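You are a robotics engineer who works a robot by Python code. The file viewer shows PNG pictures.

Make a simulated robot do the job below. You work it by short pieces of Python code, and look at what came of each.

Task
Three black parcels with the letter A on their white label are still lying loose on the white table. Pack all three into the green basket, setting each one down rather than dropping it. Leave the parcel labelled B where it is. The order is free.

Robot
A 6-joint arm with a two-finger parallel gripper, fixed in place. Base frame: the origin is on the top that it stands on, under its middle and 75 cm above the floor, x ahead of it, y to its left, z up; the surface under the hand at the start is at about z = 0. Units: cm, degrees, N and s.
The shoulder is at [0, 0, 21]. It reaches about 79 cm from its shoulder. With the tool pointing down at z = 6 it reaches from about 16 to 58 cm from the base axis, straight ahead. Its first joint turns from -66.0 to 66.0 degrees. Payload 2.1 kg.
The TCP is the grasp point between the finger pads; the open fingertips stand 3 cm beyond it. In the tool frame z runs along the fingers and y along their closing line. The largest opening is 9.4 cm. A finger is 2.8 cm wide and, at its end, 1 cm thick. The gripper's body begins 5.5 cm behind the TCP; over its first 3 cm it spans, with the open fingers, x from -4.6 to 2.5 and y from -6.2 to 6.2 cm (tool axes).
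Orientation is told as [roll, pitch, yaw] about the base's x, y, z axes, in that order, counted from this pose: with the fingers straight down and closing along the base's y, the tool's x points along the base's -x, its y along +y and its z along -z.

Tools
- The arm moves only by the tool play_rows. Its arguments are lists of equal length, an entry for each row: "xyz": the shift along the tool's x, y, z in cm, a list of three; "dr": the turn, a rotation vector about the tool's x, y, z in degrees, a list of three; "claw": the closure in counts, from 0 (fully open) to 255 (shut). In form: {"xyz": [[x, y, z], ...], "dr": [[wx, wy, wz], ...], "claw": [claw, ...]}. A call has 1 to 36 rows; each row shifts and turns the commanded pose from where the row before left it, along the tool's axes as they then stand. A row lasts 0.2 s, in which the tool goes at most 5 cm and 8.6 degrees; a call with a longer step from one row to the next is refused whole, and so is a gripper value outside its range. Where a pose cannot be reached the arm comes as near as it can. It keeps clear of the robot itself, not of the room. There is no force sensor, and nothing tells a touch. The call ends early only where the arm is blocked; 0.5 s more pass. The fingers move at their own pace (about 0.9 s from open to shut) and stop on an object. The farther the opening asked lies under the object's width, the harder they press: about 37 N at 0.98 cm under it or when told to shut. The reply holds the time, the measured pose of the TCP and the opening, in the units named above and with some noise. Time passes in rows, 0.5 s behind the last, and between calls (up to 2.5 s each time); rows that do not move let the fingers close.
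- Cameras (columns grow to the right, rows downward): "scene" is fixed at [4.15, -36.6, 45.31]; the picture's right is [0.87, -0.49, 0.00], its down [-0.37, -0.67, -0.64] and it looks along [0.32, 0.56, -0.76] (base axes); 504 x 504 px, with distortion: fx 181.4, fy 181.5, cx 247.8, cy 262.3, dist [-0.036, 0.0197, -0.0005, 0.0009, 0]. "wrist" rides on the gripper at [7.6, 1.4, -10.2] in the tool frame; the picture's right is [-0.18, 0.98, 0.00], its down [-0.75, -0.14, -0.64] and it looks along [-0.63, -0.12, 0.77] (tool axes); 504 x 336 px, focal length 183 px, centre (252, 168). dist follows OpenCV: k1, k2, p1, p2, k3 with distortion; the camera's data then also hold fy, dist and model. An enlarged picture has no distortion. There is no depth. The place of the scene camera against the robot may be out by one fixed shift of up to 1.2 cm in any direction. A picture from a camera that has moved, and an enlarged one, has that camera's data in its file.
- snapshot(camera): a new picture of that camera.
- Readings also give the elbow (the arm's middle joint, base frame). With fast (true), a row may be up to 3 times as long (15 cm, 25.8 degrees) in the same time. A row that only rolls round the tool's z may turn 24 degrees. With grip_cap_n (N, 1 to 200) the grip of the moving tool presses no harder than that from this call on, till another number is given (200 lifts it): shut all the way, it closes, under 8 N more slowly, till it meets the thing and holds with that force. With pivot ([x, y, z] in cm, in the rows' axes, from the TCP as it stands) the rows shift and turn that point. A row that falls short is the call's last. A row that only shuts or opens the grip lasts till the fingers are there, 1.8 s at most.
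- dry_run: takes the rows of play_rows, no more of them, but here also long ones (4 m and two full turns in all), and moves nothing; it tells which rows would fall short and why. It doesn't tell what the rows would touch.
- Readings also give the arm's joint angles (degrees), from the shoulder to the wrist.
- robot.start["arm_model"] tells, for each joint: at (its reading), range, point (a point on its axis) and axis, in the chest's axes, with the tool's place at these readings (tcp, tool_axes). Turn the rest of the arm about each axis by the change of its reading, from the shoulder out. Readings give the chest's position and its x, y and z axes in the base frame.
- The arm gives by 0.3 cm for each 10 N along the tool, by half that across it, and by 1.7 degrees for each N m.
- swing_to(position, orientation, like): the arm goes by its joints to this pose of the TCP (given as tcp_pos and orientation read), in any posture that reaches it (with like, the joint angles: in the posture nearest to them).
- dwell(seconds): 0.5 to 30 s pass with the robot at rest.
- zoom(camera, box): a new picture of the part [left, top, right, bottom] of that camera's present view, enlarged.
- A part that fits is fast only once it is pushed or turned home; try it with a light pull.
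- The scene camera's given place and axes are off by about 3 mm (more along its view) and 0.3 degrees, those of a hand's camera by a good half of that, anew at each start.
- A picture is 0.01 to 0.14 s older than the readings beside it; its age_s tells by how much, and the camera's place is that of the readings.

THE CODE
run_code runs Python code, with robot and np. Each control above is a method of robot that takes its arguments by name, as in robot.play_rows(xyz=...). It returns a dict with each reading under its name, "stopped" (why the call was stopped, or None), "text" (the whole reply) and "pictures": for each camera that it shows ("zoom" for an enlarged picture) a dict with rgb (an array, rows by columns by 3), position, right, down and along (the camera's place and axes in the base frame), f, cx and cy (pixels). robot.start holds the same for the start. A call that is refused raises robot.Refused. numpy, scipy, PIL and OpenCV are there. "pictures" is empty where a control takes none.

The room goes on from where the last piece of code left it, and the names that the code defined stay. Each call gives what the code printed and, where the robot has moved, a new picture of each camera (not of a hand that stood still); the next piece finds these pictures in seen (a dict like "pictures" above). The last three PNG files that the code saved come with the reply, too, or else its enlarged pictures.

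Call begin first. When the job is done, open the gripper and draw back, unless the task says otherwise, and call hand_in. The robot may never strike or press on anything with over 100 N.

Request:
begin()

```text
The code runs in /workdir/runs/start0.
t: 0.0
tcp_pos: [28.6, -10.71, 34.59]
orientation: [0.1, 0.0, -0.1]
finger_gap: 9.41
joint angles: [20.5, -6.7, 0.0, 70.5, 0.0, 90.0, -20.4]
elbow: [-2.59, 1.08, 45.82]
chest position: [0.15, 0.02, 21.11]
chest axes: [[1.0, -0.0002, 0.0], [0.0002, 1.0, 0.0], [0.0, 0.0, 1.0]]
at 0 s; pictures: scene, wrist
```

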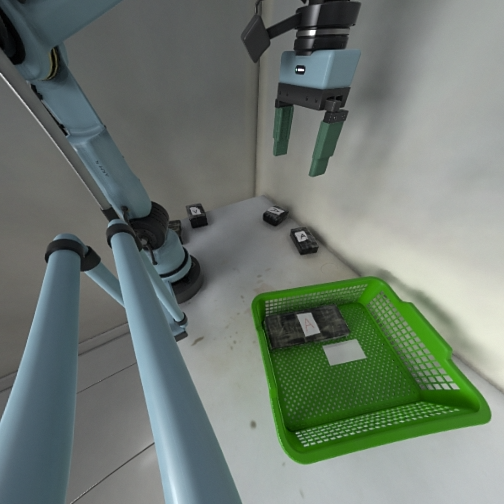

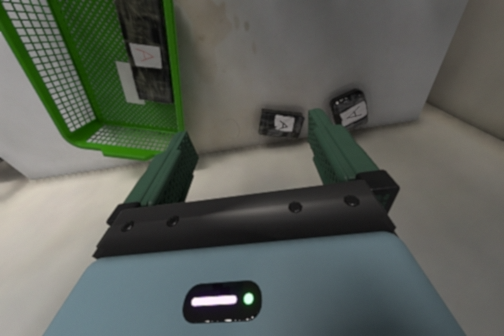

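```python
from PIL import Image
s=robot.start
print({k:v for k,v in s.items() if k not in('pictures',)})
for c,p in s['pictures'].items():
    print(c,{k:v for k,v in p.items() if k!='rgb'})
z1=robot.zoom(camera='scene',box=[150,170,340,280])
z2=robot.zoom(camera='scene',box=[240,260,504,480])
z3=robot.zoom(camera='wrist',box=[240,60,400,170])
print(z1['text'])
```

```text
{'stopped': None, 'text': 't: 0.0\ntcp_pos: [28.6, -10.71, 34.59]\norientation: [0.1, 0.0, -0.1]\nfinger_gap: 9.41\njoint angles: [20.5, -6.7, 0.0, 70.5, 0.0, 90.0, -20.4]\nelbow: [-2.59, 1.08, 45.82]\nchest position: [0.15, 0.02, 21.11]\nchest axes: [[1.0, -0.0002, 0.0], [0.0002, 1.0, 0.0], [0.0, 0.0, 1.0]]', 't': 0.0, 'tcp_pos': [28.6, -10.71, 34.59], 'orientation': [0.1, 0.0, -0.1], 'finger_gap': 9.41, 'joint angles': [20.5, -6.7, 0.0, 70.5, 0.0, 90.0, -20.4], 'elbow': [-2.59, 1.08, 45.82], 'chest position': [0.15, 0.02, 21.11], 'chest axes': [[1.0, -0.0002, 0.0], [0.0002, 1.0, 0.0], [0.0, 0.0, 1.0]], 'arm_model': {'at': [20.46, -6.69, 0.0, 70.46, -0.01, 89.99, -20.45], 'range': [[-64.0, 64.0], [-52.0, 84.0], [0.0, 0.0], [28.0, 167.0], [-164.0, 164.0], [-115.0, 115.0], [-172.0, 172.0]], 'point': [[0.0, 0.0, -11.0], [0.0, 0.0, 0.0], [-0.82, 0.31, 7.45], [-2.73, 1.02, 24.83], [19.35, -7.22, 33.19], [28.72, -10.71, 33.19], [28.72, -10.71, 27.09]], 'axis': [[0.0, 0.0, -1.0], [0.0, 0.0, 0.0], [0.0, 0.0, 0.0], [0.0, 0.0, 0.0], [0.9369, -0.3495, 0.0], [0.3495, 0.9369, -0.0001], [0.0002, -0.0002, -1.0]], 'slides': [False, False, False, False, False, False, False], 'tcp': [28.72, -10.72, 13.59], 'tool_axes': [[-1.0, 0.0002, -0.0002], [0.0002, 1.0, -0.0002], [0.0002, -0.0002, -1.0]]}}
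scene {'position': array([  4.15, -36.6 ,  45.31]), 'right': array([ 0.8717, -0.4901,  0.    ]), 'down': array([-0.3746, -0.6663, -0.6447]), 'along': array([ 0.316 ,  0.562 , -0.7644]), 'f': 181.4, 'cx': 247.8, 'cy': 262.3, 'fy': 181.5, 'dist': array([-0.036 ,  0.0197, -0.0005,  0.0009,  0.    ]), 'model': 'radial', 'age_s': 0.1}
wrist {'position': array([21.12, -9.33, 44.9 ]), 'right': array([0.1846, 0.9828, 0.    ]), 'down': array([ 0.7525, -0.1413,  0.6433]), 'along': array([ 0.6322, -0.1187, -0.7657]), 'f': 183.2, 'cx': 252.0, 'cy': 168.0, 'age_s': 0.09}
2.62 times; it has an f, cx and cy of its own
at 0 s; pictures: 002_zoom.png, 003_zoom.png, 004_zoom.png
```

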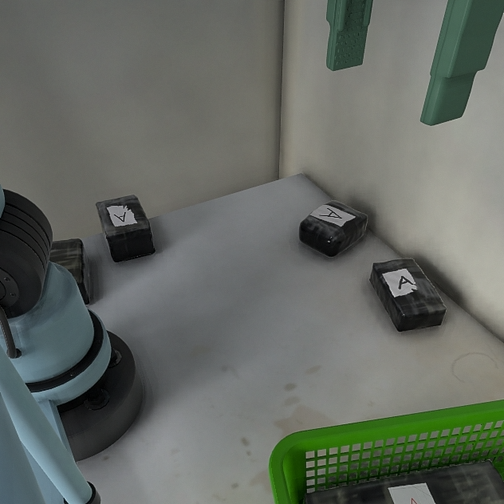

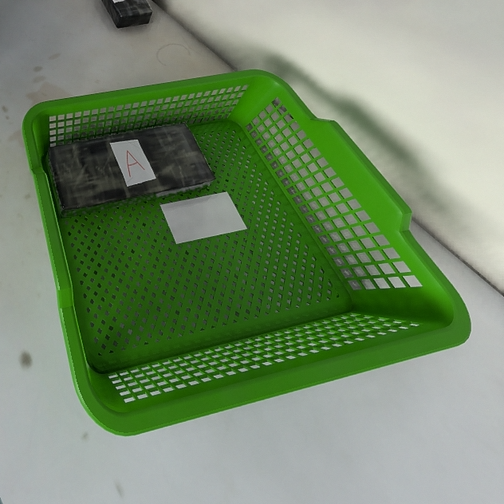

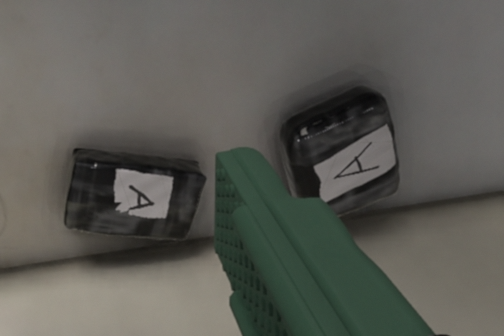

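```python
import cv2
from scipy.spatial.transform import Rotation as Rot
def ray(p,u,v):
    if 'dist' in p and p.get('dist') is not None and np.any(p['dist']):
        K=np.array([[p['f'],0,p['cx']],[0,p.get('fy',p['f']),p['cy']],[0,0,1]])
        x,y=cv2.undistortPoints(np.array([[[u,v]]],float),K,np.array(p['dist'],float))[0,0]
    else:
        x,y=(u-p['cx'])/p['f'],(v-p['cy'])/p.get('fy',p['f'])
    d=x*np.array(p['right'])+y*np.array(p['down'])+np.array(p['along'])
    return np.array(p['position']),d/np.linalg.norm(d)
def hit(p,u,v,z=0):
    o,d=ray(p,u,v); return o+d*(z-o[2])/d[2]
def tri(obs):
    A=np.zeros((3,3));b=np.zeros(3);L=[]
    for p,u,v in obs:
        o,d=ray(p,u,v);M=np.eye(3)-np.outer(d,d);A+=M;b+=M@o;L.append((o,M))
    X=np.linalg.solve(A,b)
    return X,[round(float(np.linalg.norm(M@(X-o))),2) for o,M in L]
def proj(p,X):
    d=np.array(X)-p['position'];x,y,z=d@p['right'],d@p['down'],d@p['along']
    if 'dist' in p and np.any(p['dist']):
        K=np.array([[p['f'],0,p['cx']],[0,p.get('fy',p['f']),p['cy']],[0,0,1]])
        return cv2.projectPoints(np.array([[x,y,z]]),np.zeros(3),np.zeros(3),K,np.array(p['dist'],float))[0][0,0]
    return np.array([p['cx']+p['f']*x/z,p['cy']+p.get('fy',p['f'])*y/z])
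np.set_printoptions(precision=2,suppress=True)
Z1=z1['pictures']['zoom'];Z2=z2['pictures']['zoom'];Z3=z3['pictures']['zoom']
print('A1',tri([(Z1,403,282),(Z3,141,198)]))
print('A2',tri([(Z1,332,214),(Z3,356,163)]))
print('A3',hit(Z1,122,214,3))
print('B',hit(Z1,70,255,3))
print('corner',hit(Z1,301,174,0), 'edge',hit(Z1,503,345,0),hit(Z1,160,215,0))
S=s['pictures']['scene'];W=s['pictures']['wrist']
for uv in [(253,298),(380,277),(492,418),(298,463)]:
    print(uv,hit(S,*uv,z=7),hit(S,*uv,z=10))
print('bigA',tri([(S,308,323),(W,146,56)]))
print('paper',hit(S,345,351,0.5),hit(W,125,80,0.5))
print('edge',hit(S,503,390,0),hit(W,30,179,0),hit(W,420,117,0))
```

```text
A1 (array([42.49, -5.63,  4.66]), [0.02, 0.02])
A2 (array([42.06,  9.86,  5.79]), [0.1, 0.1])
A3 [16.64 28.97  3.  ]
B [ 7.02 22.96  3.  ]
corner [50.06 29.78  0.  ] edge [ 50.1  -17.47   0.  ] [22.89 30.28  0.  ]
(253, 298) [ 15.63 -18.69   7.  ] [ 14.73 -20.1   10.  ]
(380, 277) [ 47.65 -29.77   7.  ] [ 44.24 -30.31  10.  ]
(492, 418) [ 37.73 -55.26   7.  ] [ 35.1 -53.8  10. ]
(298, 463) [  7.74 -44.9    7.  ] [  7.46 -44.25  10.  ]
bigA (array([ 23.38, -29.59,   5.92]), [0.07, 0.07])
paper [ 29.09 -38.01   0.5 ] [ 27.02 -39.58   0.5 ]
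edge [ 51.15 -57.87   0.  ] [ 49.14 -90.73   0.  ] [49.25 29.73  0.  ]
at 0 s; pictures: none, as the robot has not moved
```

```python
R0=np.diag([-1.,1,-1])
def Rof(o): return Rot.from_euler('xyz',o,degrees=True).as_matrix()@R0
st={'p':np.array([28.65,-10.71,34.62]),'R':Rof([0,0,0]),'claw':0,'last':s}
def mkrows(p,R,claw,step=3.0,astep=7.0,p0=None,Rs=None):
    p0=st['p'] if p0 is None else p0; Rs=st['R'] if Rs is None else Rs
    rv=Rot.from_matrix(Rs.T@R).as_rotvec(degrees=True)
    n=int(max(1,np.ceil(np.linalg.norm(p-p0)/step),np.ceil(np.linalg.norm(rv)/astep)))
    xyz=[];dr=[];Rc=Rs.copy()
    for i in range(n):
        xyz.append((Rc.T@((p-p0)/n)).tolist());dr.append((rv/n).tolist())
        Rc=Rc@Rot.from_rotvec(rv/n,degrees=True).as_matrix()
    return xyz,dr,[claw]*n
def show(r):
    print('t',r['t'],'pos',r['tcp_pos'],'ori',r['orientation'],'gap',r['finger_gap'],'q',r['joint angles'],'stopped',r['stopped'])
def go(p=None,o=None,claw=None,step=3.0,astep=7.0,**kw):
    p=st['p'].copy() if p is None else np.array(p,float)
    R=st['R'] if o is None else (Rof(o) if np.ndim(o)==1 else o)
    claw=st['claw'] if claw is None else claw
    xyz,dr,cl=mkrows(p,R,claw,step,astep)
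    assert len(xyz)<=36,len(xyz)
    r=robot.play_rows(xyz=xyz,dr=dr,claw=cl,**kw)
    st.update(p=p,R=R,claw=claw,last=r)
    show(r)
    err=np.array(r['tcp_pos'])-p
    if r['stopped'] or np.linalg.norm(err)>0.7:
        print('DEVIATION',err,r['text'])
        raise RuntimeError('deviation')
    return r
def dry(p,o,p0=None,o0=None):
    xyz,dr,cl=mkrows(np.array(p,float),Rof(o),0,4.5,8,None if p0 is None else np.array(p0,float),None if o0 is None else Rof(o0))
    return robot.dry_run(xyz=xyz,dr=dr,claw=cl)['text']
def snap(c): return robot.snapshot(camera=c)['pictures'][c]
def zoom(c,box): return robot.zoom(camera=c,box=box)['pictures']['zoom']
print(dry([34,2,24],[0,0,0]))
r=go([34,2,24],[0,0,0])
print(r['text'])
```

```text
every row is in reach
t 1.7 pos [33.9, 2.43, 23.88] ori [-0.2, 0.1, 0.0] gap 9.41 q [-4.0, -1.7, 0.0, 95.8, -0.1, 90.1, 4.1] stopped None
t: 1.7
tcp_pos: [33.9, 2.43, 23.88]
orientation: [-0.2, 0.1, 0.0]
finger_gap: 9.41
joint angles: [-4.0, -1.7, 0.0, 95.8, -0.1, 90.1, 4.1]
elbow: [-0.67, -0.04, 45.9]
joints allow a turn about the tool's z of: [160.0, -170.0]
chest position: [0.15, 0.02, 21.11]
chest axes: [[1.0, 0.0, 0.0], [0.0, 1.0, 0.0], [0.0, 0.0, 1.0]]
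at 2 s; pictures: scene, wrist
```

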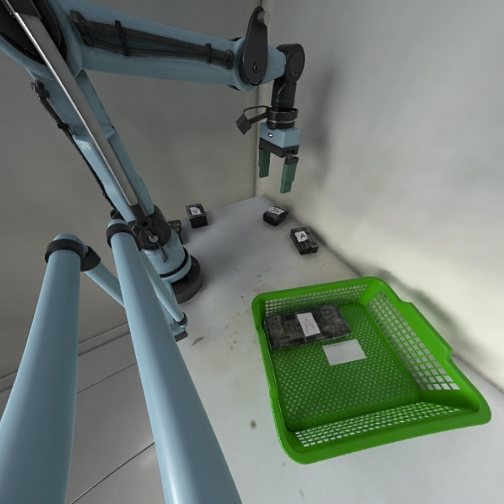

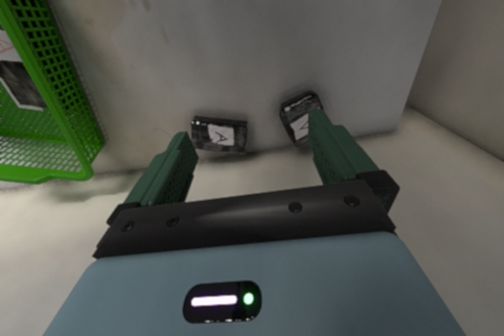

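```python
for i in range(3):
    r=robot.dwell(seconds=0.5);show(r)
Wa=zoom('wrist',[170,70,350,190])
r=go([40,0,20],[0,0,0]);show(robot.dwell(seconds=0.5))
Wb=zoom('wrist',[150,40,380,190])
Sa=zoom('scene',[250,190,334,274])
```

```text
t 2.2 pos [33.88, 2.38, 23.91] ori [-0.1, 0.0, -0.1] gap 9.41 q [-3.8, -1.8, 0.0, 95.7, 0.0, 90.0, 3.9] stopped None
t 2.7 pos [33.87, 2.38, 23.91] ori [-0.1, 0.0, -0.1] gap 9.41 q [-3.8, -1.8, 0.0, 95.7, 0.0, 90.0, 3.9] stopped None
t 3.2 pos [33.88, 2.38, 23.91] ori [-0.1, 0.0, -0.1] gap 9.41 q [-3.8, -1.8, 0.0, 95.7, 0.0, 90.0, 3.9] stopped None
t 4.3 pos [39.95, -0.03, 19.95] ori [-0.1, 0.1, -0.1] gap 9.41 q [-0.1, 13.1, 0.0, 103.2, 0.0, 90.1, 0.1] stopped None
t 4.8 pos [39.93, -0.01, 19.98] ori [-0.1, 0.0, -0.1] gap 9.41 q [-0.1, 12.9, 0.0, 103.2, 0.0, 90.0, 0.2] stopped None
at 5 s; pictures: scene, wrist, 011_zoom.png, 014_zoom.png, 015_zoom.png
```

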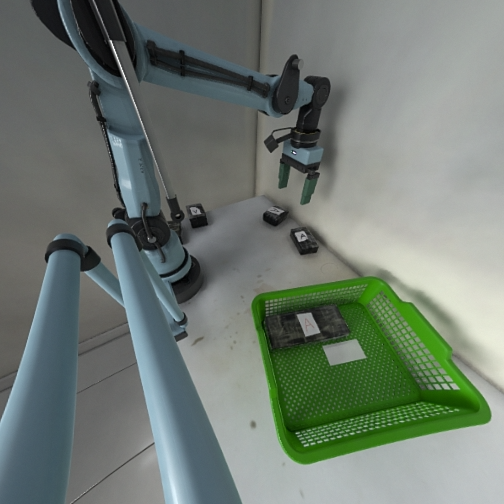

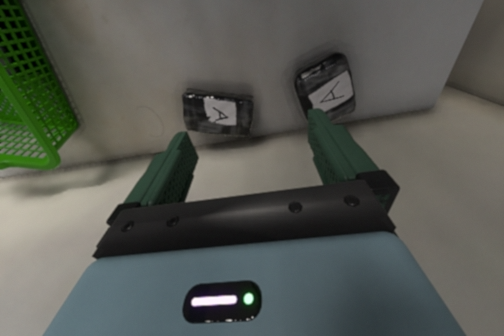

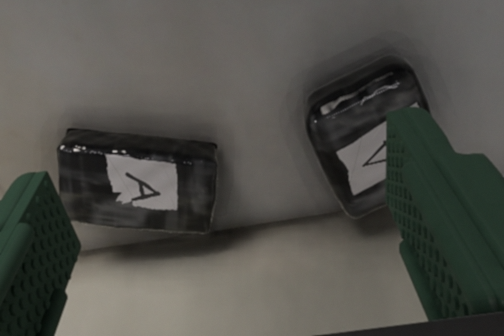

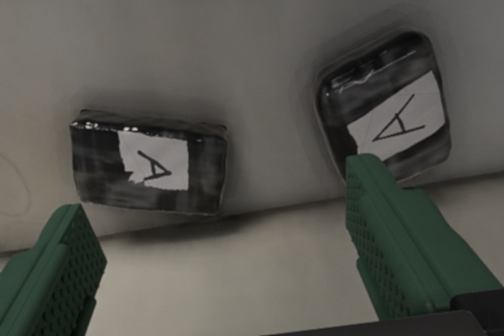

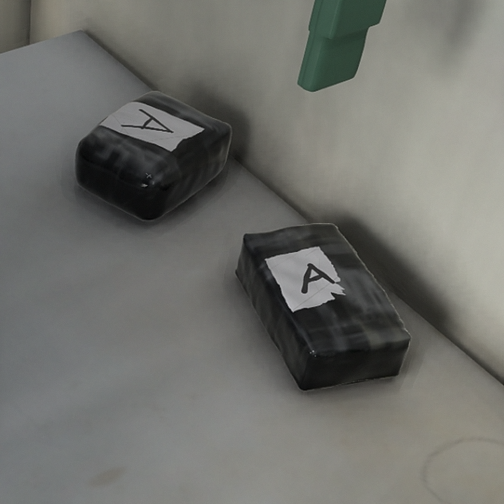

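```python
for n,ob in {
'A1 t--':[(Sa,314,354),(Wb,70,125),(Wa,59,148)],
'A1 t+-':[(Sa,410,335),(Wb,80,199)],
'A1 t-+':[(Sa,245,235),(Wb,227,140),(Wa,217,162)],
'A1 t++':[(Sa,335,224),(Wb,220,213),(Wa,210,232)],
'A1 b--':[(Sa,302,390),(Wb,81,110),(Wa,68,128)],
'A1 b-+':[(Sa,237,270),(Wb,226,125),(Wa,217,144)],
'A1 apex':[(Sa,310,265),(Wb,171,172),(Wa,160,194)],
'A2 apex':[(Sa,172,131),(Wb,375,139),(Wa,362,166)],
'A2 lab1':[(Sa,171,151),(Wb,346,126),(Wa,336,152)],
'A2 lab2':[(Sa,100,124),(Wb,432,70)],
'A2 t--':[(Sa,152,182),(Wb,322,94),(Wa,313,121)],
'A2 t-+':[(Sa,79,146),(Wb,421,41),(Wa,407,72)],
'A2 t+-':[(Sa,231,125),(Wa,352,215)],
'A2 t++':[(Sa,153,93),(Wb,450,152)],
'corner':[(Sa,84,31),(seen['wrist'],435,110)],
}.items(): print(n,*tri(ob))
print(hit(Wb,5,252,0),hit(Wb,300,216,0),hit(Wb,500,172,0), hit(Sa,500,382,0),hit(Sa,260,180,0))
```

```text
A1 t-- [39.08 -9.89  3.91] [0.16, 0.08, 0.24]
A1 t+- [ 44.32 -11.46   4.14] [0.18, 0.18]
A1 t-+ [41.97 -0.17  3.84] [0.25, 0.02, 0.26]
A1 t++ [47.53 -1.78  3.54] [0.32, 0.12, 0.24]
A1 b-- [38.98 -9.93  1.14] [0.19, 0.07, 0.26]
A1 b-+ [41.91 -0.22  1.19] [0.25, 0.04, 0.21]
A1 apex [43.37 -4.37  4.11] [0.2, 0.04, 0.18]
A2 apex [43.03  8.92  5.37] [0.16, 0.08, 0.16]
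A2 lab1 [41.88  7.31  5.23] [0.12, 0.09, 0.2]
A2 lab2 [39.72 11.95  5.27] [0.04, 0.04]
A2 t-- [39.94  6.14  4.39] [0.06, 0.2, 0.15]
A2 t-+ [38.16 11.72  4.19] [0.08, 0.22, 0.19]
A2 t+- [47.13  8.18  4.79] [0.29, 0.29]
A2 t++ [45.26 14.03  4.63] [0.15, 0.15]
corner [50.35 29.74  0.01] [0.03, 0.03]
[ 49.85 -22.42   0.  ] [51.    4.64  0.  ] [49.88 20.58  0.  ] [ 50.4  -14.32   0.  ] [50.36  7.37  0.  ]
at 5 s; pictures: none, as the robot has not moved
```

```python
Wc=zoom('wrist',[384,40,504,160])
Sc=zoom('scene',[215,60,355,220])
Sd=zoom('scene',[255,115,345,205])
```

```text
at 5 s; pictures: 017_zoom.png, 018_zoom.png, 019_zoom.png
```

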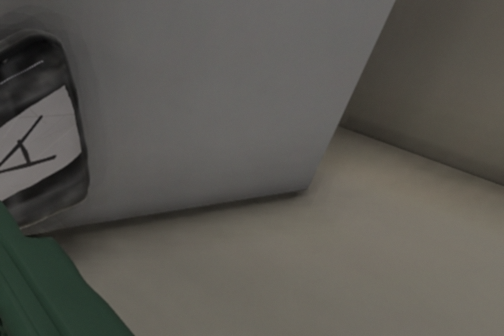

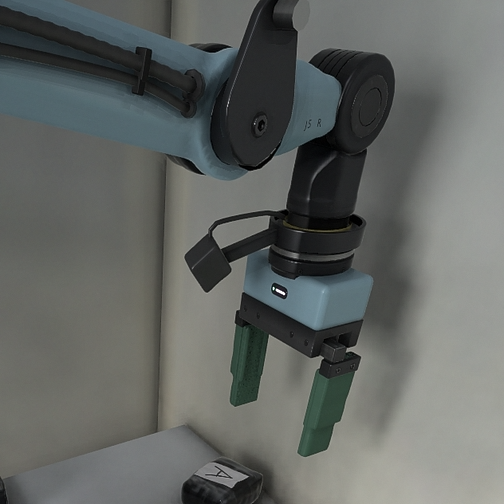

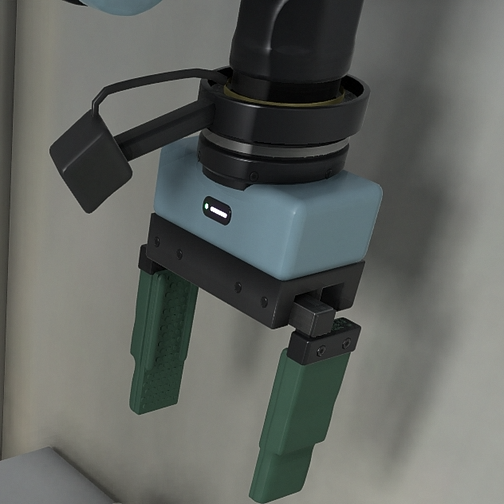

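```python
def vline(obs):
    A=[];b=[]
    for p,u,v in obs:
        o,d=ray(p,u,v);n=np.array([-d[1],d[0]]);n/=np.linalg.norm(n);A.append(n);b.append(n@o[:2])
    return np.linalg.lstsq(np.array(A),np.array(b),rcond=None)[0]
print(vline([(Sc,160,420),(Wc,341,126)]),vline([(Sc,166,220),(Wc,500,184)]))
for p,u,v in[(Sc,160,420),(Sc,166,220),(Wc,341,126),(Wc,500,184)]:
    o,d=ray(p,u,v);print(np.degrees(np.arctan2(d[1],d[0])))
print(hit(Wc,308,190),hit(Sc,186,426),hit(Wc,393,0),hit(Wc,60,232))
```

```text
[48.33 33.95] [48.98 35.29]
57.94373365475897
58.05007802238839
63.80140586133219
63.809408086643536
[49.89 29.45  0.  ] [50.29 29.51  0.  ] [40.26 29.31 -0.  ] [50.02 15.11 -0.  ]
at 5 s; pictures: none, as the robot has not moved
```

```python
r=go([34,-14,26],[0,0,-50])
Se=zoom('scene',[260,60,400,220]) 
We=snap('wrist')
print(dry([29,-38,26],[0,0,-60]))
r=go([29,-38,26],[0,0,-60]);robot.dwell(seconds=0.5)
Wf=snap('wrist')
Image.fromarray(Se['rgb']).save('a.png')
Image.fromarray(We['rgb']).resize((1008,672),Image.LANCZOS).save('b.png')
Image.fromarray(Wf['rgb']).resize((1008,672),Image.LANCZOS).save('c.png')
```

```text
t 6.8 pos [33.9, -14.15, 25.7] ori [0.1, 0.2, -50.3] gap 9.41 q [22.6, 4.1, 0.0, 91.3, 0.2, 90.0, 27.6] stopped None
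every row is in reach
t 9.0 pos [28.98, -37.86, 25.97] ori [-0.2, 0.1, -60.0] gap 9.41 q [52.4, 31.3, 0.0, 82.4, -0.1, 90.1, 7.6] stopped None
at 10 s; pictures: scene, wrist, a.png, b.png, c.png
```

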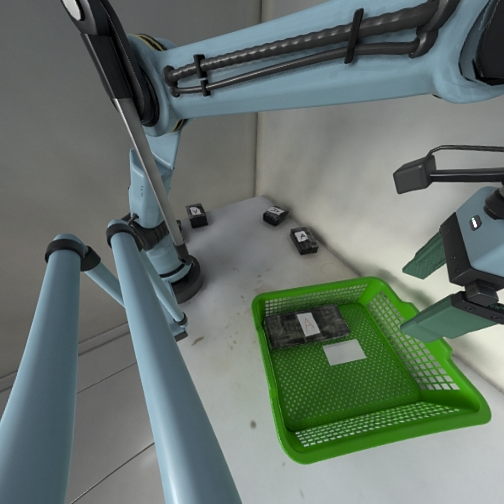

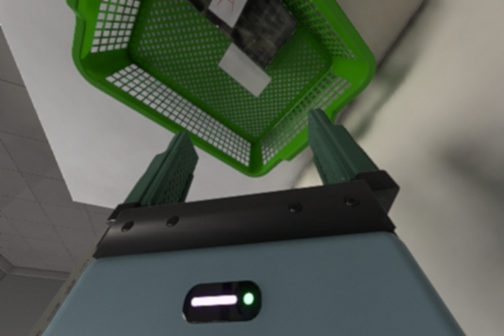

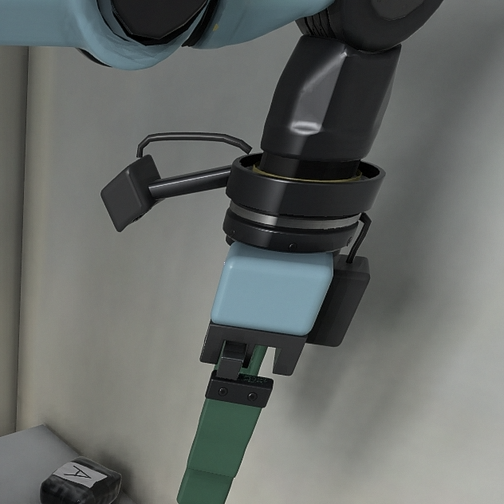

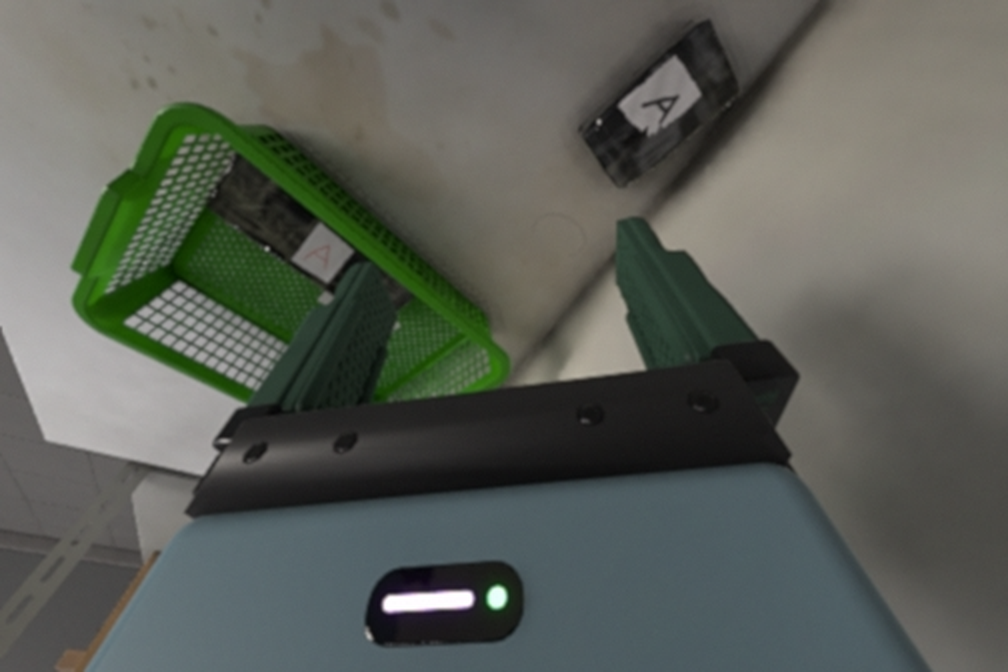

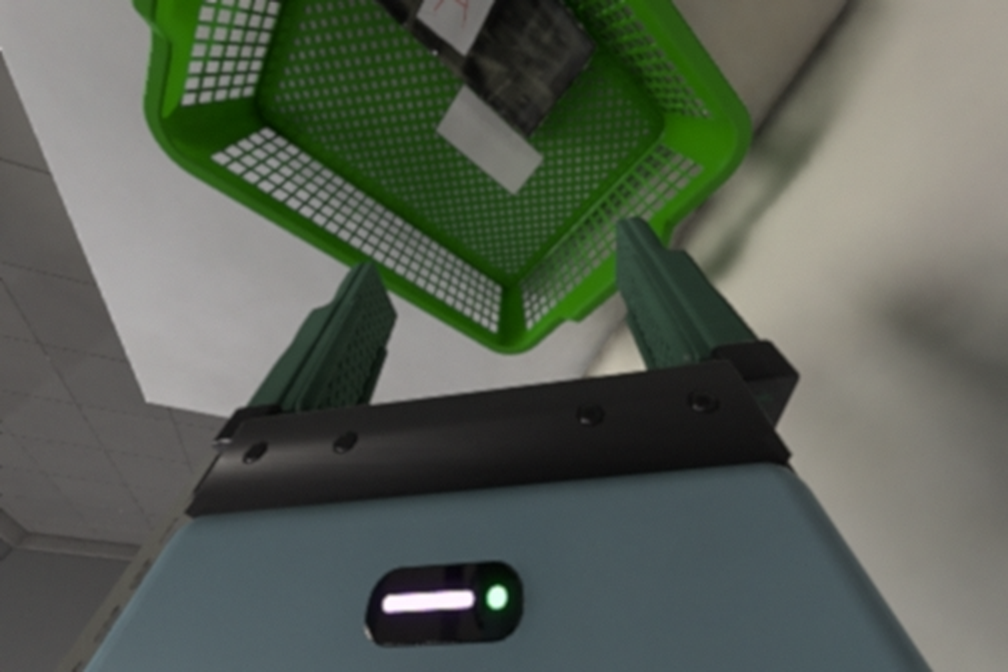

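```python
h=lambda p,u,v:(p,u/2-0.25,v/2-0.25)
for n,ob in {
'paper -x-y':[(Z2,176,244),h(Wf,436,130)],
'paper +x-y':[(Z2,247,229),h(Wf,514,194)],
'paper +x+y':[(Z2,227,192),h(Wf,543,159)],
'floor +x-y':[(Z2,352,308),h(Wf,513,284)],
'floor -x-y':[(Z2,95,370),h(Wf,256,108),h(We,172,268)],
'floor +x+y':[(Z2,243,125),h(Wf,665,130)],
'rim +x-y':[(Z2,468,338),h(Wf,512,353)],
'rim -x-y':[(Z2,108,432),h(Wf,152,135),h(We,74,303)],
'rim +x+y':[(Z2,268,72),h(Wf,751,130),h(We,508,368)],
'rim -x+y':[(Z2,27,108),h(We,182,103)],
'big +x-y':[(Z2,214,176),h(Wf,529,136)],
'big +x+y':[(Z2,186,125),h(Wf,596,45)],
'biglabel':[(Z2,155,179),h(Wf,464,54)],
}.items(): print(n,*tri(ob))
print(hit(Z2,62,210,4),hit(Z2,48,147,4))
```

```text
paper -x-y [ 23.11 -38.45   2.24] [0.0, 0.0]
paper +x-y [ 30.98 -41.19   2.37] [0.06, 0.06]
paper +x+y [ 32.24 -37.48   2.55] [0.01, 0.01]
floor +x-y [ 34.56 -51.06   1.23] [0.25, 0.25]
floor -x-y [  8.93 -41.91   1.34] [0.54, 0.17, 0.5]
floor +x+y [ 40.65 -32.43   3.08] [0.31, 0.31]
rim +x-y [ 35.53 -54.3    8.76] [0.11, 0.11]
rim -x-y [  6.31 -43.33   9.11] [1.29, 0.24, 1.21]
rim +x+y [ 43.19 -29.99   9.83] [0.42, 0.29, 0.19]
rim -x+y [ 14.97 -19.74  10.  ] [0.15, 0.15]
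big +x-y [ 30.01 -35.58   6.22] [0.05, 0.05]
big +x+y [ 32.24 -29.42   5.83] [0.1, 0.1]
biglabel [ 24.22 -32.58   5.91] [0.04, 0.04]
[ 13.84 -29.82   4.  ] [ 16.43 -22.96   4.  ]
at 10 s; pictures: none, as the robot has not moved
```

```python
r=go([33,-42,20],[0,0,-20]);robot.dwell(seconds=0.5)
Wg=zoom('wrist',[100,0,370,180]);Wg0=snap('wrist')
r=go([26,-39,20],[0,0,-20]);robot.dwell(seconds=0.5)
Wh=zoom('wrist',[100,0,370,180]);Wh0=snap('wrist')
```

```text
t 11.2 pos [33.15, -42.01, 20.31] ori [-0.2, -0.1, -19.9] gap 9.41 q [51.7, 47.8, 0.0, 85.4, 0.0, 89.8, -31.8] stopped None
t 12.7 pos [26.31, -39.09, 20.2] ori [-0.2, -0.4, -20.2] gap 9.41 q [56.1, 28.8, 0.0, 97.2, 0.1, 89.6, -36.0] stopped None
at 13 s; pictures: scene, wrist, 030_zoom.png, 034_zoom.png
```

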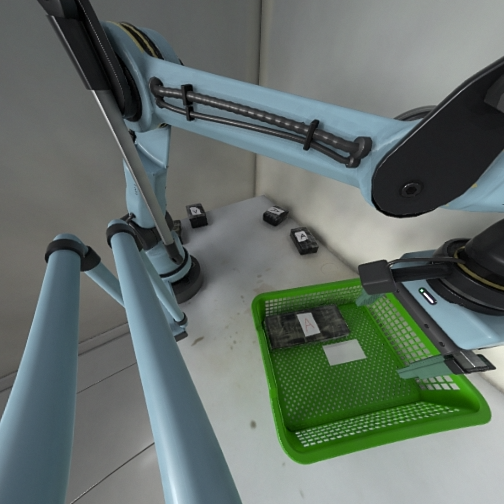

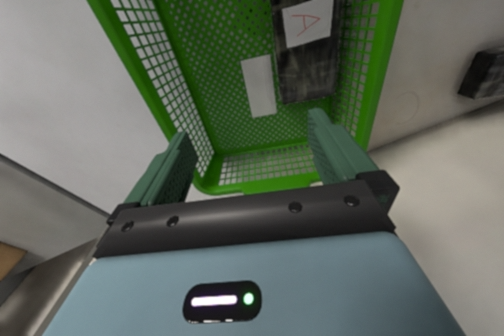

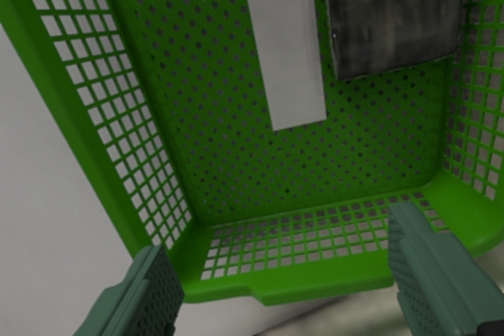

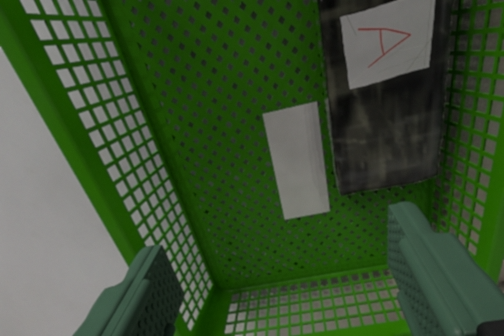

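```python
for n,ob in {
'paper +x-y':[(Wg,273,131),(Wh,284,219)],
'paper +x+y':[(Wg,326,119),(Wh,329,211)],
'paper +x-y S':[(Wg,273,131),(Wh,284,219),(Z2,247,229)],
'paper -x-y S':[(Wh,263,114),(Z2,176,244)],
'floor +x-y':[(Wg,201,226),(Wh,219,289)],
'big +x-y':[(Wg,337,81),(Wh,340,196)],
'big +x+y':[(Wg,457,53),(Wh,438,176)],
}.items(): print(n,*tri(ob))
U=np.array([0.943,-0.333,0]);V=np.array([0.333,0.943,0]);C=np.array([24.8,-37,0])
def ortho(p,z,C=C,U=U,V=V,half=18,sc=14):
    n=int(2*half*sc);uu,vv=np.meshgrid((np.arange(n)-n/2)/sc,-(np.arange(n)-n/2)/sc)
    X=C+uu[...,None]*U+vv[...,None]*V;X[...,2]=z
    d=X-p['position'];x,y,w=d@p['right'],d@p['down'],d@p['along']
    mx=(p['cx']+p['f']*x/w).astype(np.float32);my=(p['cy']+p['f']*y/w).astype(np.float32)
    return cv2.remap(np.ascontiguousarray(p['rgb']),mx,my,cv2.INTER_LINEAR)
def grid(im,half=18,sc=14,d=5):
    im=im.copy();n=im.shape[0]
    for k in range(-int(half//d)*d,int(half)+1,d):
        a=int(n/2+k*sc);col=(255,0,0) if k==0 else (255,255,0)
        cv2.line(im,(a,0),(a,n),col,1);cv2.line(im,(0,a),(n,a),col,1)
    return im
Image.fromarray(np.hstack([grid(ortho(Z2,2.0)),grid(ortho(Wh,2.0))])).save('a.png')
def hp(im):
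    g=im.astype(np.float32)[...,0];return cv2.GaussianBlur(g,(0,0),0.8)-cv2.GaussianBlur(g,(0,0),4)
for (u,v) in [(9,-5),(9,5),(3,-5),(10,0)]:
    c=C+u*U+v*V;res=[]
    for z in np.arange(0,4,0.1):
        a=hp(ortho(Wg,z,C=c,half=2.5,sc=20));b=hp(ortho(Wh,z,C=c,half=2.5,sc=20))
        res.append((round(float(cv2.matchTemplate(a[:,4:-4].copy(),b[4:-4,4:-4].copy(),cv2.TM_CCOEFF_NORMED).max()),2),round(z,1)))
    print(u,v,sorted(res)[::-1][:4])
```

```text
paper +x-y [ 31.45 -42.21   0.14] [0.02, 0.02]
paper +x+y [ 32.79 -38.2    0.39] [0.04, 0.04]
paper +x-y S [ 30.87 -41.61   2.43] [0.34, 0.32, 0.39]
paper -x-y S [ 22.75 -38.6    3.21] [0.2, 0.2]
floor +x-y [ 34.97 -52.64  -0.2 ] [0.05, 0.05]
big +x-y [ 30.43 -36.58   4.18] [0.02, 0.02]
big +x+y [ 32.98 -29.56   3.81] [0.01, 0.01]
9 -5 [(0.73, np.float64(0.1)), (0.73, np.float64(0.0)), (0.72, np.float64(0.2)), (0.7, np.float64(0.3))]
9 5 [(0.34, np.float64(0.1)), (0.33, np.float64(0.0)), (0.32, np.float64(0.2)), (0.3, np.float64(0.3))]
3 -5 [(0.9, np.float64(0.1)), (0.9, np.float64(0.0)), (0.89, np.float64(0.2)), (0.88, np.float64(0.3))]
10 0 [(0.85, np.float64(0.4)), (0.84, np.float64(0.3)), (0.83, np.float64(0.5)), (0.79, np.float64(0.2))]
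at 13 s; pictures: a.png
```

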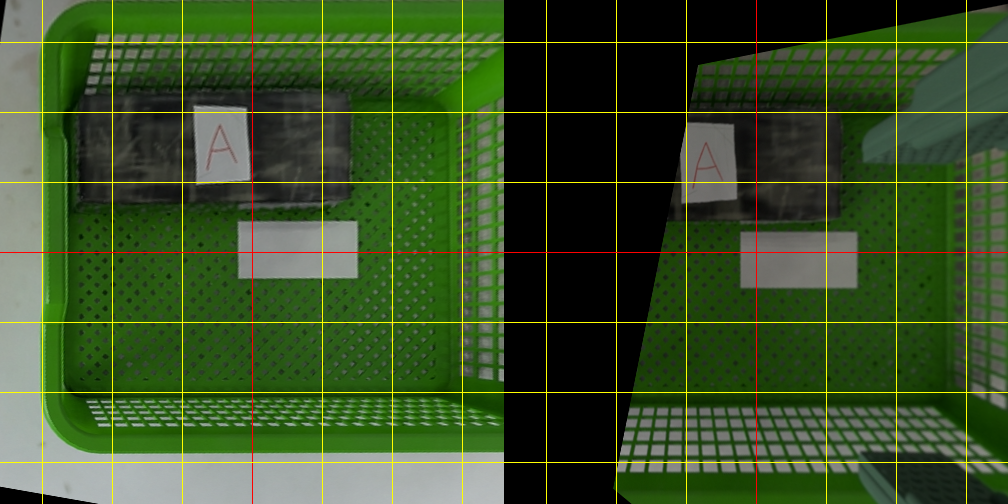

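```python
from scipy.optimize import least_squares
obsd={
'A1 t--':[(Sa,314,354),(Wb,70,125),(Wa,59,148),(Z3,73,165)],
'A1 t-+':[(Sa,245,235),(Wb,227,140),(Wa,217,162),(Z3,206,177)],
'A1 b--':[(Sa,302,390),(Wb,81,110),(Wa,68,128),(Z3,75,148)],
'A1 apex':[(Sa,310,265),(Wb,171,172),(Wa,160,194),(Z3,154,203)],
'A2 apex':[(Sa,172,131),(Wb,375,139),(Wa,362,166),(Z3,335,177)],
'A2 lab1':[(Sa,171,151),(Wb,346,126),(Wa,336,152),(Z3,313,166)],
'A2 lab2':[(Sa,100,124),(Wb,432,70),(Z3,387,124)],
'paper +x-y':[(Wg,273,131),(Wh,284,219),(Z2,247,229),h(Wf,514,194)],
'paper +x+y':[(Wg,326,119),(Wh,329,211),(Z2,227,192),h(Wf,543,159)],
'paper -x-y':[(Wh,263,114),(Z2,176,244),h(Wf,436,130)],
'biglabel':[(Z2,155,179),h(Wf,464,54),(Wh,350,89)],
'corner':[(Sa,84,31),(Wc,308,190),(W,425,103)],
}
isS=lambda p:np.linalg.norm(np.array(p['position'])-S['position'])<0.01
def adj(p,x):
    q=dict(p)
    if isS(p):
        Rm=Rot.from_rotvec(x[3:6],degrees=True).as_matrix();q['position']=p['position']+x[:3]
        for k in('right','down','along'):q[k]=Rm@p[k]
    else:
        B=np.array([p['right'],p['down'],p['along']]).T
        B2=B@Rot.from_rotvec(x[9:12],degrees=True).as_matrix();q['position']=p['position']+B@x[6:9]
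        q['right'],q['down'],q['along']=B2.T
    return q
def resid(x):
    out=[]
    for n,ob in obsd.items():
        ob2=[(adj(p,x),u,v) for p,u,v in ob];X,_=tri(ob2)
        for p,u,v in ob2:
            o,d=ray(p,u,v);e=(X-o)-d*(d@(X-o));out+=list(e/0.08)
    return np.r_[out,x[:3]/0.8,x[3:6]/0.25,x[6:9]/0.15,x[9:12]/0.15]
sol=least_squares(resid,np.zeros(12));cal=sol.x;print(cal,sol.cost)
for n,ob in obsd.items():
    print(n,*tri([(adj(p,cal),u,v) for p,u,v in ob]),' wrist only',tri([o for o in ob if not isS(o[0])])[0])
```

```text
[-0.07 -1.55  0.13  1.01  0.06  0.68  0.42 -0.01 -0.01 -0.63 -0.06  0.37] 741.1766712080815
A1 t-- [39.62 -9.8   3.54] [0.13, 0.1, 0.26, 0.42]  wrist only [ 39.55 -10.48   2.53]
A1 t-+ [42.48  0.16  3.74] [0.07, 0.1, 0.25, 0.35]  wrist only [42.37 -0.22  2.84]
A1 b-- [39.5  -9.72  0.77] [0.03, 0.04, 0.23, 0.26]  wrist only [ 39.18 -10.2    0.35]
A1 apex [43.9  -4.08  3.95] [0.04, 0.12, 0.16, 0.27]  wrist only [43.67 -4.5   3.39]
A2 apex [43.4   9.27  5.6 ] [0.17, 0.1, 0.13, 0.33]  wrist only [43.32  9.08  4.73]
A2 lab1 [42.28  7.66  5.38] [0.22, 0.05, 0.18, 0.35]  wrist only [42.4   7.53  4.09]
A2 lab2 [40.02 12.34  5.48] [0.31, 0.03, 0.28]  wrist only [39.85 12.14  4.76]
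paper +x-y [ 31.76 -41.83   0.99] [0.08, 0.1, 0.05, 0.03]  wrist only [ 31.44 -42.15  -0.13]
paper +x+y [ 33.11 -37.95   1.13] [0.09, 0.08, 0.03, 0.06]  wrist only [ 32.78 -38.13   0.21]
paper -x-y [ 23.59 -38.93   0.92] [0.09, 0.11, 0.04]  wrist only [ 23.03 -38.96   0.76]
biglabel [ 24.77 -32.87   4.65] [0.09, 0.05, 0.06]  wrist only [ 24.23 -32.9    4.41]
corner [46.71 26.63  3.53] [0.69, 1.59, 2.18]  wrist only [29.57  0.59 32.31]
at 13 s; pictures: none, as the robot has not moved
```

```python
obsd.pop('corner')
def resid(x):
    out=[]
    for n,ob in obsd.items():
        ob2=[(adj(p,x),u,v) for p,u,v in ob];X,_=tri(ob2)
        for p,u,v in ob2:
            o,d=ray(p,u,v);e=((X-o)-d*(d@(X-o)))/np.linalg.norm(X-o);out+=list(e/0.003)
    return np.r_[out,x[:3]/0.8,x[3:6]/0.25,x[6:9]/0.15,x[9:12]/0.15]
sol=least_squares(resid,np.zeros(12),loss='soft_l1');cal=sol.x;print(cal,sol.cost)
for n,ob in obsd.items():
    print(n,*tri([(adj(p,cal),u,v) for p,u,v in ob]))
print(hit(adj(Sa,cal),84,31),hit(adj(Wc,cal),308,190),hit(adj(W,cal),425,103))
```

```text
[-0.46 -0.3  -0.1   0.01  0.04  0.03  0.49  0.04  0.03  0.03  0.1  -0.19] 11.70162880871848
A1 t-- [39.48 -9.79  3.05] [0.14, 0.06, 0.16, 0.23]
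A1 t-+ [42.46  0.29  2.92] [0.05, 0.01, 0.15, 0.12]
A1 b-- [39.35 -9.72  0.25] [0.03, 0.09, 0.13, 0.1]
A1 apex [43.87 -4.01  3.24] [0.03, 0.01, 0.06, 0.09]
A2 apex [43.57  9.7   4.37] [0.04, 0.11, 0.11, 0.06]
A2 lab1 [42.39  8.01  4.25] [0.04, 0.05, 0.09, 0.08]
A2 lab2 [40.15 12.93  4.12] [0.03, 0.05, 0.04]
paper +x-y [ 31.73 -41.73   0.24] [0.03, 0.06, 0.04, 0.08]
paper +x+y [ 33.08 -37.78   0.38] [0.03, 0.03, 0.01, 0.02]
paper -x-y [ 23.42 -38.79   0.32] [0.02, 0.02, 0.03]
biglabel [ 24.6  -32.64   4.11] [0.02, 0.04, 0.05]
[49.74 29.3   0.  ] [49.89 29.95  0.  ] [45.43 30.01  0.  ]
at 13 s; pictures: none, as the robot has not moved
```

```python
def tool2base(p,R,t): return np.array(p)+R@np.array(t)
Pb=np.array([39.93,-0.01,19.98]);Rb=Rof([-0.1,0,-0.1])
for t in [(1.4,-4.7,3),(1.4,4.7,3),(-1.4,-4.7,3),(-1.4,4.7,3),(1.4,-5.7,3),(1.4,5.7,3),(-1.4,-5.7,3)]:
    X=tool2base(Pb,Rb,t);print(t,proj(Wb,X),proj(adj(Wb,cal),X),'| scene',proj(Sc,X),proj(adj(Sc,cal),X),proj(Sd,X),proj(adj(Sd,cal),X))
r=go([26,-39,27],[0,0,-20])
r=go([33,-12,27],[0,0,0])
r=go([30,14,27],[0,0,35])
print(dry([18,29,22],[0,0,60]))
r=go([19,28,23],[0,0,60]);show(robot.dwell(seconds=0.5))
Wi=zoom('wrist',[100,20,340,180])
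Sf=zoom('scene',[150,170,234,254])
```

```text
(1.4, -4.7, 3) [ 90.87 201.5 ] [ 76.72 199.98] | scene [295.2  458.32] [297.79 454.17] [245.04 506.19] [249.61 498.85]
(1.4, 4.7, 3) [350.04 156.71] [335.43 156.01] | scene [233.53 411.88] [236.15 408.31] [136.19 424.22] [140.81 417.92]
(-1.4, -4.7, 3) [117.26 261.24] [104.42 260.06] | scene [319.28 449.89] [321.74 445.82] [287.55 491.3 ] [291.88 484.13]
(-1.4, 4.7, 3) [348.76 225.77] [335.55 225.28] | scene [256.32 404.96] [258.82 401.46] [176.41 412.  ] [180.82 405.82]
(1.4, -5.7, 3) [ 65.53 205.88] [ 51.39 204.28] | scene [302.53 463.84] [305.11 459.61] [257.99 515.94] [262.54 508.47]
(1.4, 5.7, 3) [380.06 151.53] [365.36 150.92] | scene [227.65 407.46] [230.27 403.94] [125.81 416.41] [130.43 410.2 ]
(-1.4, -5.7, 3) [ 94.41 264.74] [ 81.59 263.5 ] | scene [326.76 455.22] [329.2  451.09] [300.74 500.71] [305.06 493.42]
t 14.1 pos [26.14, -38.96, 26.88] ori [-0.2, -0.2, -20.0] gap 9.41 q [56.2, 29.1, 0.0, 81.6, 0.0, 89.8, -36.0] stopped None
t 16.6 pos [33.26, -12.04, 27.01] ori [-0.1, 0.1, 0.0] gap 9.41 q [19.9, 0.9, 0.0, 88.7, -0.2, 89.9, -19.9] stopped None
t 18.9 pos [29.89, 14.21, 27.02] ori [-0.2, -0.2, 34.9] gap 9.41 q [-25.5, -4.8, 0.0, 88.4, -0.2, 89.8, -9.4] stopped None
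every row is in reach
t 20.7 pos [18.84, 28.35, 22.67] ori [-0.1, 0.2, 59.9] gap 9.41 q [-56.3, -1.6, 0.0, 98.5, -0.1, 90.2, -3.5] stopped None
t 21.2 pos [18.88, 28.31, 22.69] ori [0.2, 0.1, 59.7] gap 9.41 q [-56.1, -1.7, 0.0, 98.4, 0.1, 90.1, -3.7] stopped None
at 21 s; pictures: scene, wrist, 043_zoom.png, 044_zoom.png
```

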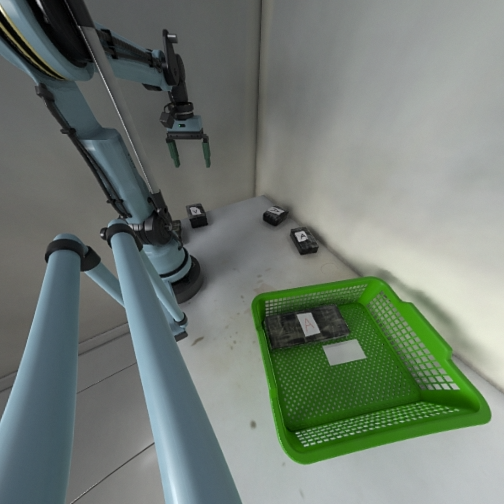

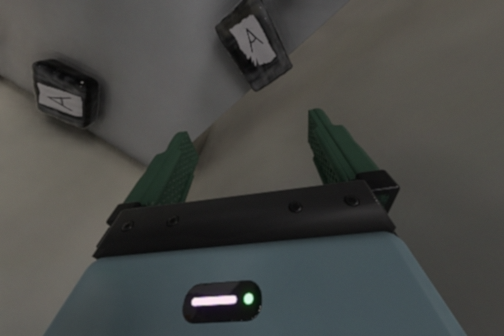

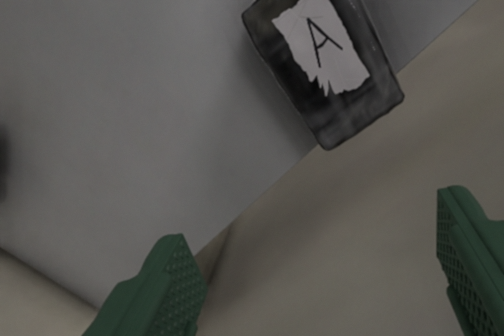

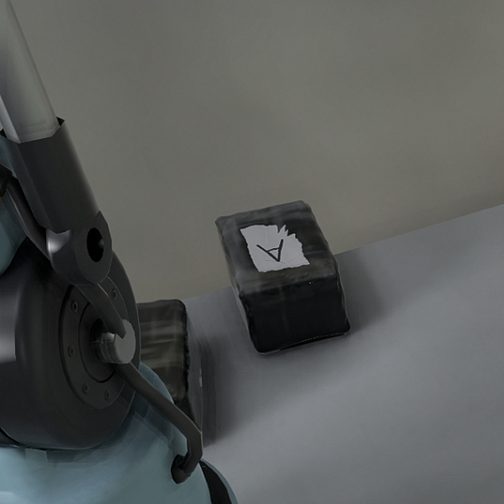

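```python
r=go([14.5,24.5,22],[0,0,90]);show(robot.dwell(seconds=0.5))
Wj=zoom('wrist',[130,0,430,200])
r=go([17,25,19],[0,0,60]);show(robot.dwell(seconds=0.5))
Wk=zoom('wrist',[150,0,420,180])
```

```text
t 22.7 pos [14.52, 24.57, 21.91] ori [-0.2, -0.2, 90.3] gap 9.41 q [-59.4, -14.7, 0.0, 98.2, 0.0, 89.7, -30.9] stopped None
t 23.2 pos [14.54, 24.57, 21.9] ori [-0.1, -0.2, 90.1] gap 9.41 q [-59.3, -14.6, 0.0, 98.3, 0.0, 89.8, -30.8] stopped None
t 24.7 pos [17.03, 24.87, 19.02] ori [-0.1, -0.1, 60.2] gap 9.41 q [-55.7, -8.6, 0.0, 106.6, 0.0, 89.9, -4.5] stopped None
t 25.2 pos [17.03, 24.87, 19.01] ori [-0.1, -0.1, 60.0] gap 9.41 q [-55.7, -8.6, 0.0, 106.6, 0.0, 89.9, -4.5] stopped None
at 25 s; pictures: scene, wrist, 048_zoom.png, 051_zoom.png
```

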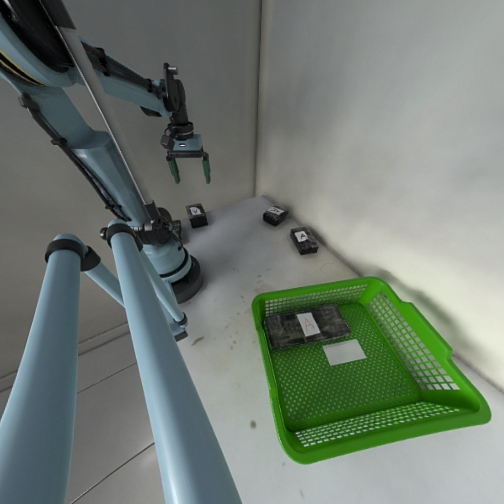

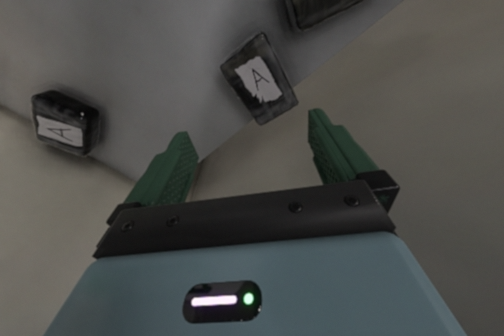

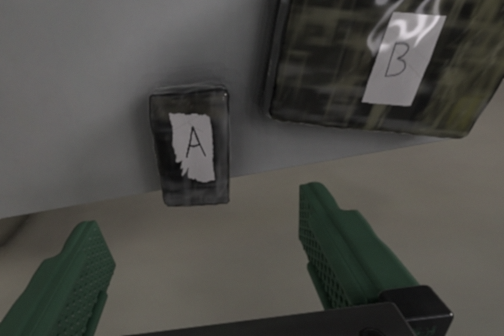

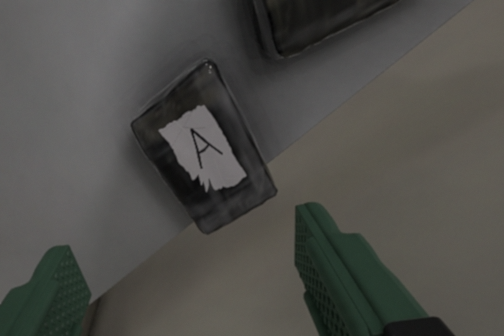

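```python
obsd.update({
'A3 apex':[(Wi,306,18),(Wj,192,126),(Wk,191,128),(Sf,277,262)],
'A3 t++':[(Wi,325,150),(Wj,165,205),(Wk,205,234),(Sf,303,201)],
'A3 t-+':[(Wi,404,98),(Wj,229,202),(Wk,277,192),(Sf,217,220)],
'A3 t+-':[(Wi,242,15),(Wj,150,96),(Wk,132,124),(Sf,338,273)],
'A3 t--':[(Wj,227,91),(Wk,211,62),(Sf,240,297)],
})
def resid2(x):
    out=list(resid(x))
    a=proj(adj(Wb,x),tool2base(Pb,Rb,(1.35,-4.7,3)));b=proj(adj(Wb,x),tool2base(Pb,Rb,(1.35,4.7,3)))
    out+=list(((a+b)/2-np.array([213.5,180.5]))/np.array([1.,4]))
    return np.array(out)
sol=least_squares(resid2,cal,loss='soft_l1');cal=sol.x;print(cal,sol.cost)
T=lambda ob:tri([(adj(p,cal),u,v) for p,u,v in ob])
for n,ob in obsd.items(): print(n,*T(ob))
for n,ob in {'B corner':[(Wj,270,115),(Wk,279,56),(Sf,183,301)],
'A1 t+-':[(Sa,410,335),(Wb,80,199)],
'A1 t++':[(Sa,335,224),(Wb,220,213),(Wa,210,232)],
'A2 t--':[(Sa,152,182),(Wb,322,94),(Wa,313,121)],
'A2 t-+':[(Sa,79,146),(Wb,421,41),(Wa,407,72)],
'A2 t+-':[(Sa,231,125),(Wa,352,215)],
'A2 t++':[(Sa,153,93),(Wb,450,152)]}.items(): print(n,*T(ob))
print('wall corner',vline([(adj(p,cal),u,v) for p,u,v in[(Sc,160,420),(Wc,341,126),(Wi,231,226),(Wk,99,303)]]))
print('table edge',hit(adj(Wj,cal),0,218),hit(adj(Wj,cal),440,143))
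```

```text
[-0.55 -0.35 -0.18 -0.02 -0.04  0.04  0.33  0.06  0.05  0.08  0.2  -0.06] 24.756415478112412
A1 t-- [39.45 -9.86  3.02] [0.14, 0.07, 0.16, 0.23]
A1 t-+ [42.44  0.21  2.9 ] [0.02, 0.01, 0.15, 0.14]
A1 b-- [39.32 -9.79  0.22] [0.04, 0.1, 0.13, 0.12]
A1 apex [43.84 -4.09  3.23] [0.04, 0.03, 0.06, 0.11]
A2 apex [43.58  9.63  4.33] [0.04, 0.09, 0.13, 0.1]
A2 lab1 [42.39  7.94  4.21] [0.07, 0.06, 0.08, 0.1]
A2 lab2 [40.18 12.92  4.02] [0.02, 0.06, 0.08]
paper +x-y [ 31.68 -41.79   0.22] [0.05, 0.07, 0.06, 0.12]
paper +x+y [ 33.04 -37.84   0.36] [0.02, 0.04, 0.02, 0.03]
paper -x-y [ 23.36 -38.84   0.31] [0.04, 0.04, 0.07]
biglabel [ 24.54 -32.7    4.1 ] [0.03, 0.07, 0.07]
A3 apex [14.91 23.01  5.12] [0.05, 0.1, 0.13, 0.06]
A3 t++ [18.89 29.43  4.81] [0.04, 0.11, 0.11, 0.09]
A3 t-+ [12.92 30.3   4.66] [0.06, 0.08, 0.13, 0.12]
A3 t+- [17.75 20.45  4.8 ] [0.08, 0.07, 0.17, 0.17]
A3 t-- [11.81 21.17  4.74] [0.1, 0.08, 0.05]
B corner [ 8.6  23.59  4.03] [0.08, 0.08, 0.06]
A1 t+- [ 44.69 -11.36   3.27] [0.03, 0.03]
A1 t++ [48.09 -1.44  2.6 ] [0.11, 0.07, 0.1]
A2 t-- [40.34  6.72  3.35] [0.2, 0.19, 0.03]
A2 t-+ [38.53 12.51  3.07] [0.15, 0.17, 0.04]
A2 t+- [47.71  8.81  3.79] [0.12, 0.12]
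A2 t++ [45.95 15.13  3.29] [0.09, 0.09]
wall corner [50.53 38.45]
table edge [39.36 29.88  0.  ] [-8.51 30.13  0.  ]
at 25 s; pictures: none, as the robot has not moved
```

```python
A=lambda p:adj(p,cal)
for n,ob in {
'floor +x-y':[(Z2,352,308),h(Wf,513,284),(Wg,201,226),(Wh,219,289)],
'floor -x-y':[(Z2,95,370),h(Wf,256,108)],
'floor +x+y':[(Z2,243,125),h(Wf,665,130),(Wg,437,178)],
'rim +x-y':[(Z2,468,338),h(Wf,512,353)],
'rim +x+y':[(Z2,268,72),h(Wf,751,130)],
'big +x-y':[(Z2,214,176),h(Wf,529,136),(Wg,337,81),(Wh,340,196)],
'big +x+y':[(Z2,186,125),h(Wf,596,45),(Wg,457,53),(Wh,438,176)],
}.items():
    X,e=T(ob);print(n,X,e,'uv',(X-C)@U,(X-C)@V)
Image.fromarray(np.hstack([grid(ortho(A(Z2),0.3)),grid(ortho(A(Wf),0.3))])).save('a.png')
# housing width
def tool_hit(p,P,Rm,u,v,x):
    o,d=ray(A(p),u,v);o=Rm.T@(o-P);d=Rm.T@d;return o+d*(x-o[0])/d[0]
Pf=np.array([28.98,-37.86,25.97]);Rf=Rof([0,0,-60])
for uv in[(188,512),(790,458),(722,360),(798,378),(216,443)]: print(uv,tool_hit(Wf,Pf,Rf,uv[0]/2,uv[1]/2,2.5),tool_hit(Wf,Pf,Rf,uv[0]/2,uv[1]/2,1.4))
for u,v in[(9,-5),(1.5,-4),(-6,-3.5)]:
    P=C+u*U+v*V;print(P,np.degrees(np.arctan2(P[1],P[0])),np.hypot(*P[:2]))
```

```text
floor +x-y [ 35.35 -52.2   -0.59] [0.05, 0.45, 0.19, 0.27] uv 15.01559789119493 -10.823376022016166
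floor -x-y [  8.85 -42.43   0.55] [0.26, 0.26] uv -13.234938500659249 -10.430490633891074
floor +x+y [ 41.34 -32.29   1.78] [0.66, 0.27, 0.43] uv 14.029387737493115 9.954346818406103
rim +x-y [ 36.47 -55.5    7.04] [0.01, 0.01] uv 17.164453107705953 -13.563966693455928
rim +x+y [ 43.82 -30.07   9.06] [0.26, 0.26] uv 15.624636913209459 12.868506688741501
big +x-y [ 30.7  -36.05   4.09] [0.23, 0.17, 0.23, 0.17] uv 5.243750654779043 2.8596592675191568
big +x+y [ 33.09 -29.28   3.86] [0.26, 0.2, 0.08, 0.1] uv 5.243700612026128 10.036884311499993
(188, 512) [ 2.5  -4.38 -7.61] [ 1.4  -5.74 -7.01]
(790, 458) [ 2.5   4.73 -7.63] [ 1.4   5.38 -7.04]
(722, 360) [ 2.5   4.69 -5.74] [ 1.4   5.33 -4.72]
(798, 378) [ 2.5   5.58 -6.32] [ 1.4   6.41 -5.43]
(216, 443) [ 2.5  -4.79 -6.26] [ 1.4  -6.23 -5.36]
[ 31.62 -44.71   0.  ] -54.73062018202925 54.7641655464593
[ 24.88 -41.27   0.  ] -58.91431387796622 48.19206904149271
[ 17.98 -38.3    0.  ] -64.85794121254919 42.311181246805205
at 25 s; pictures: a.png
```

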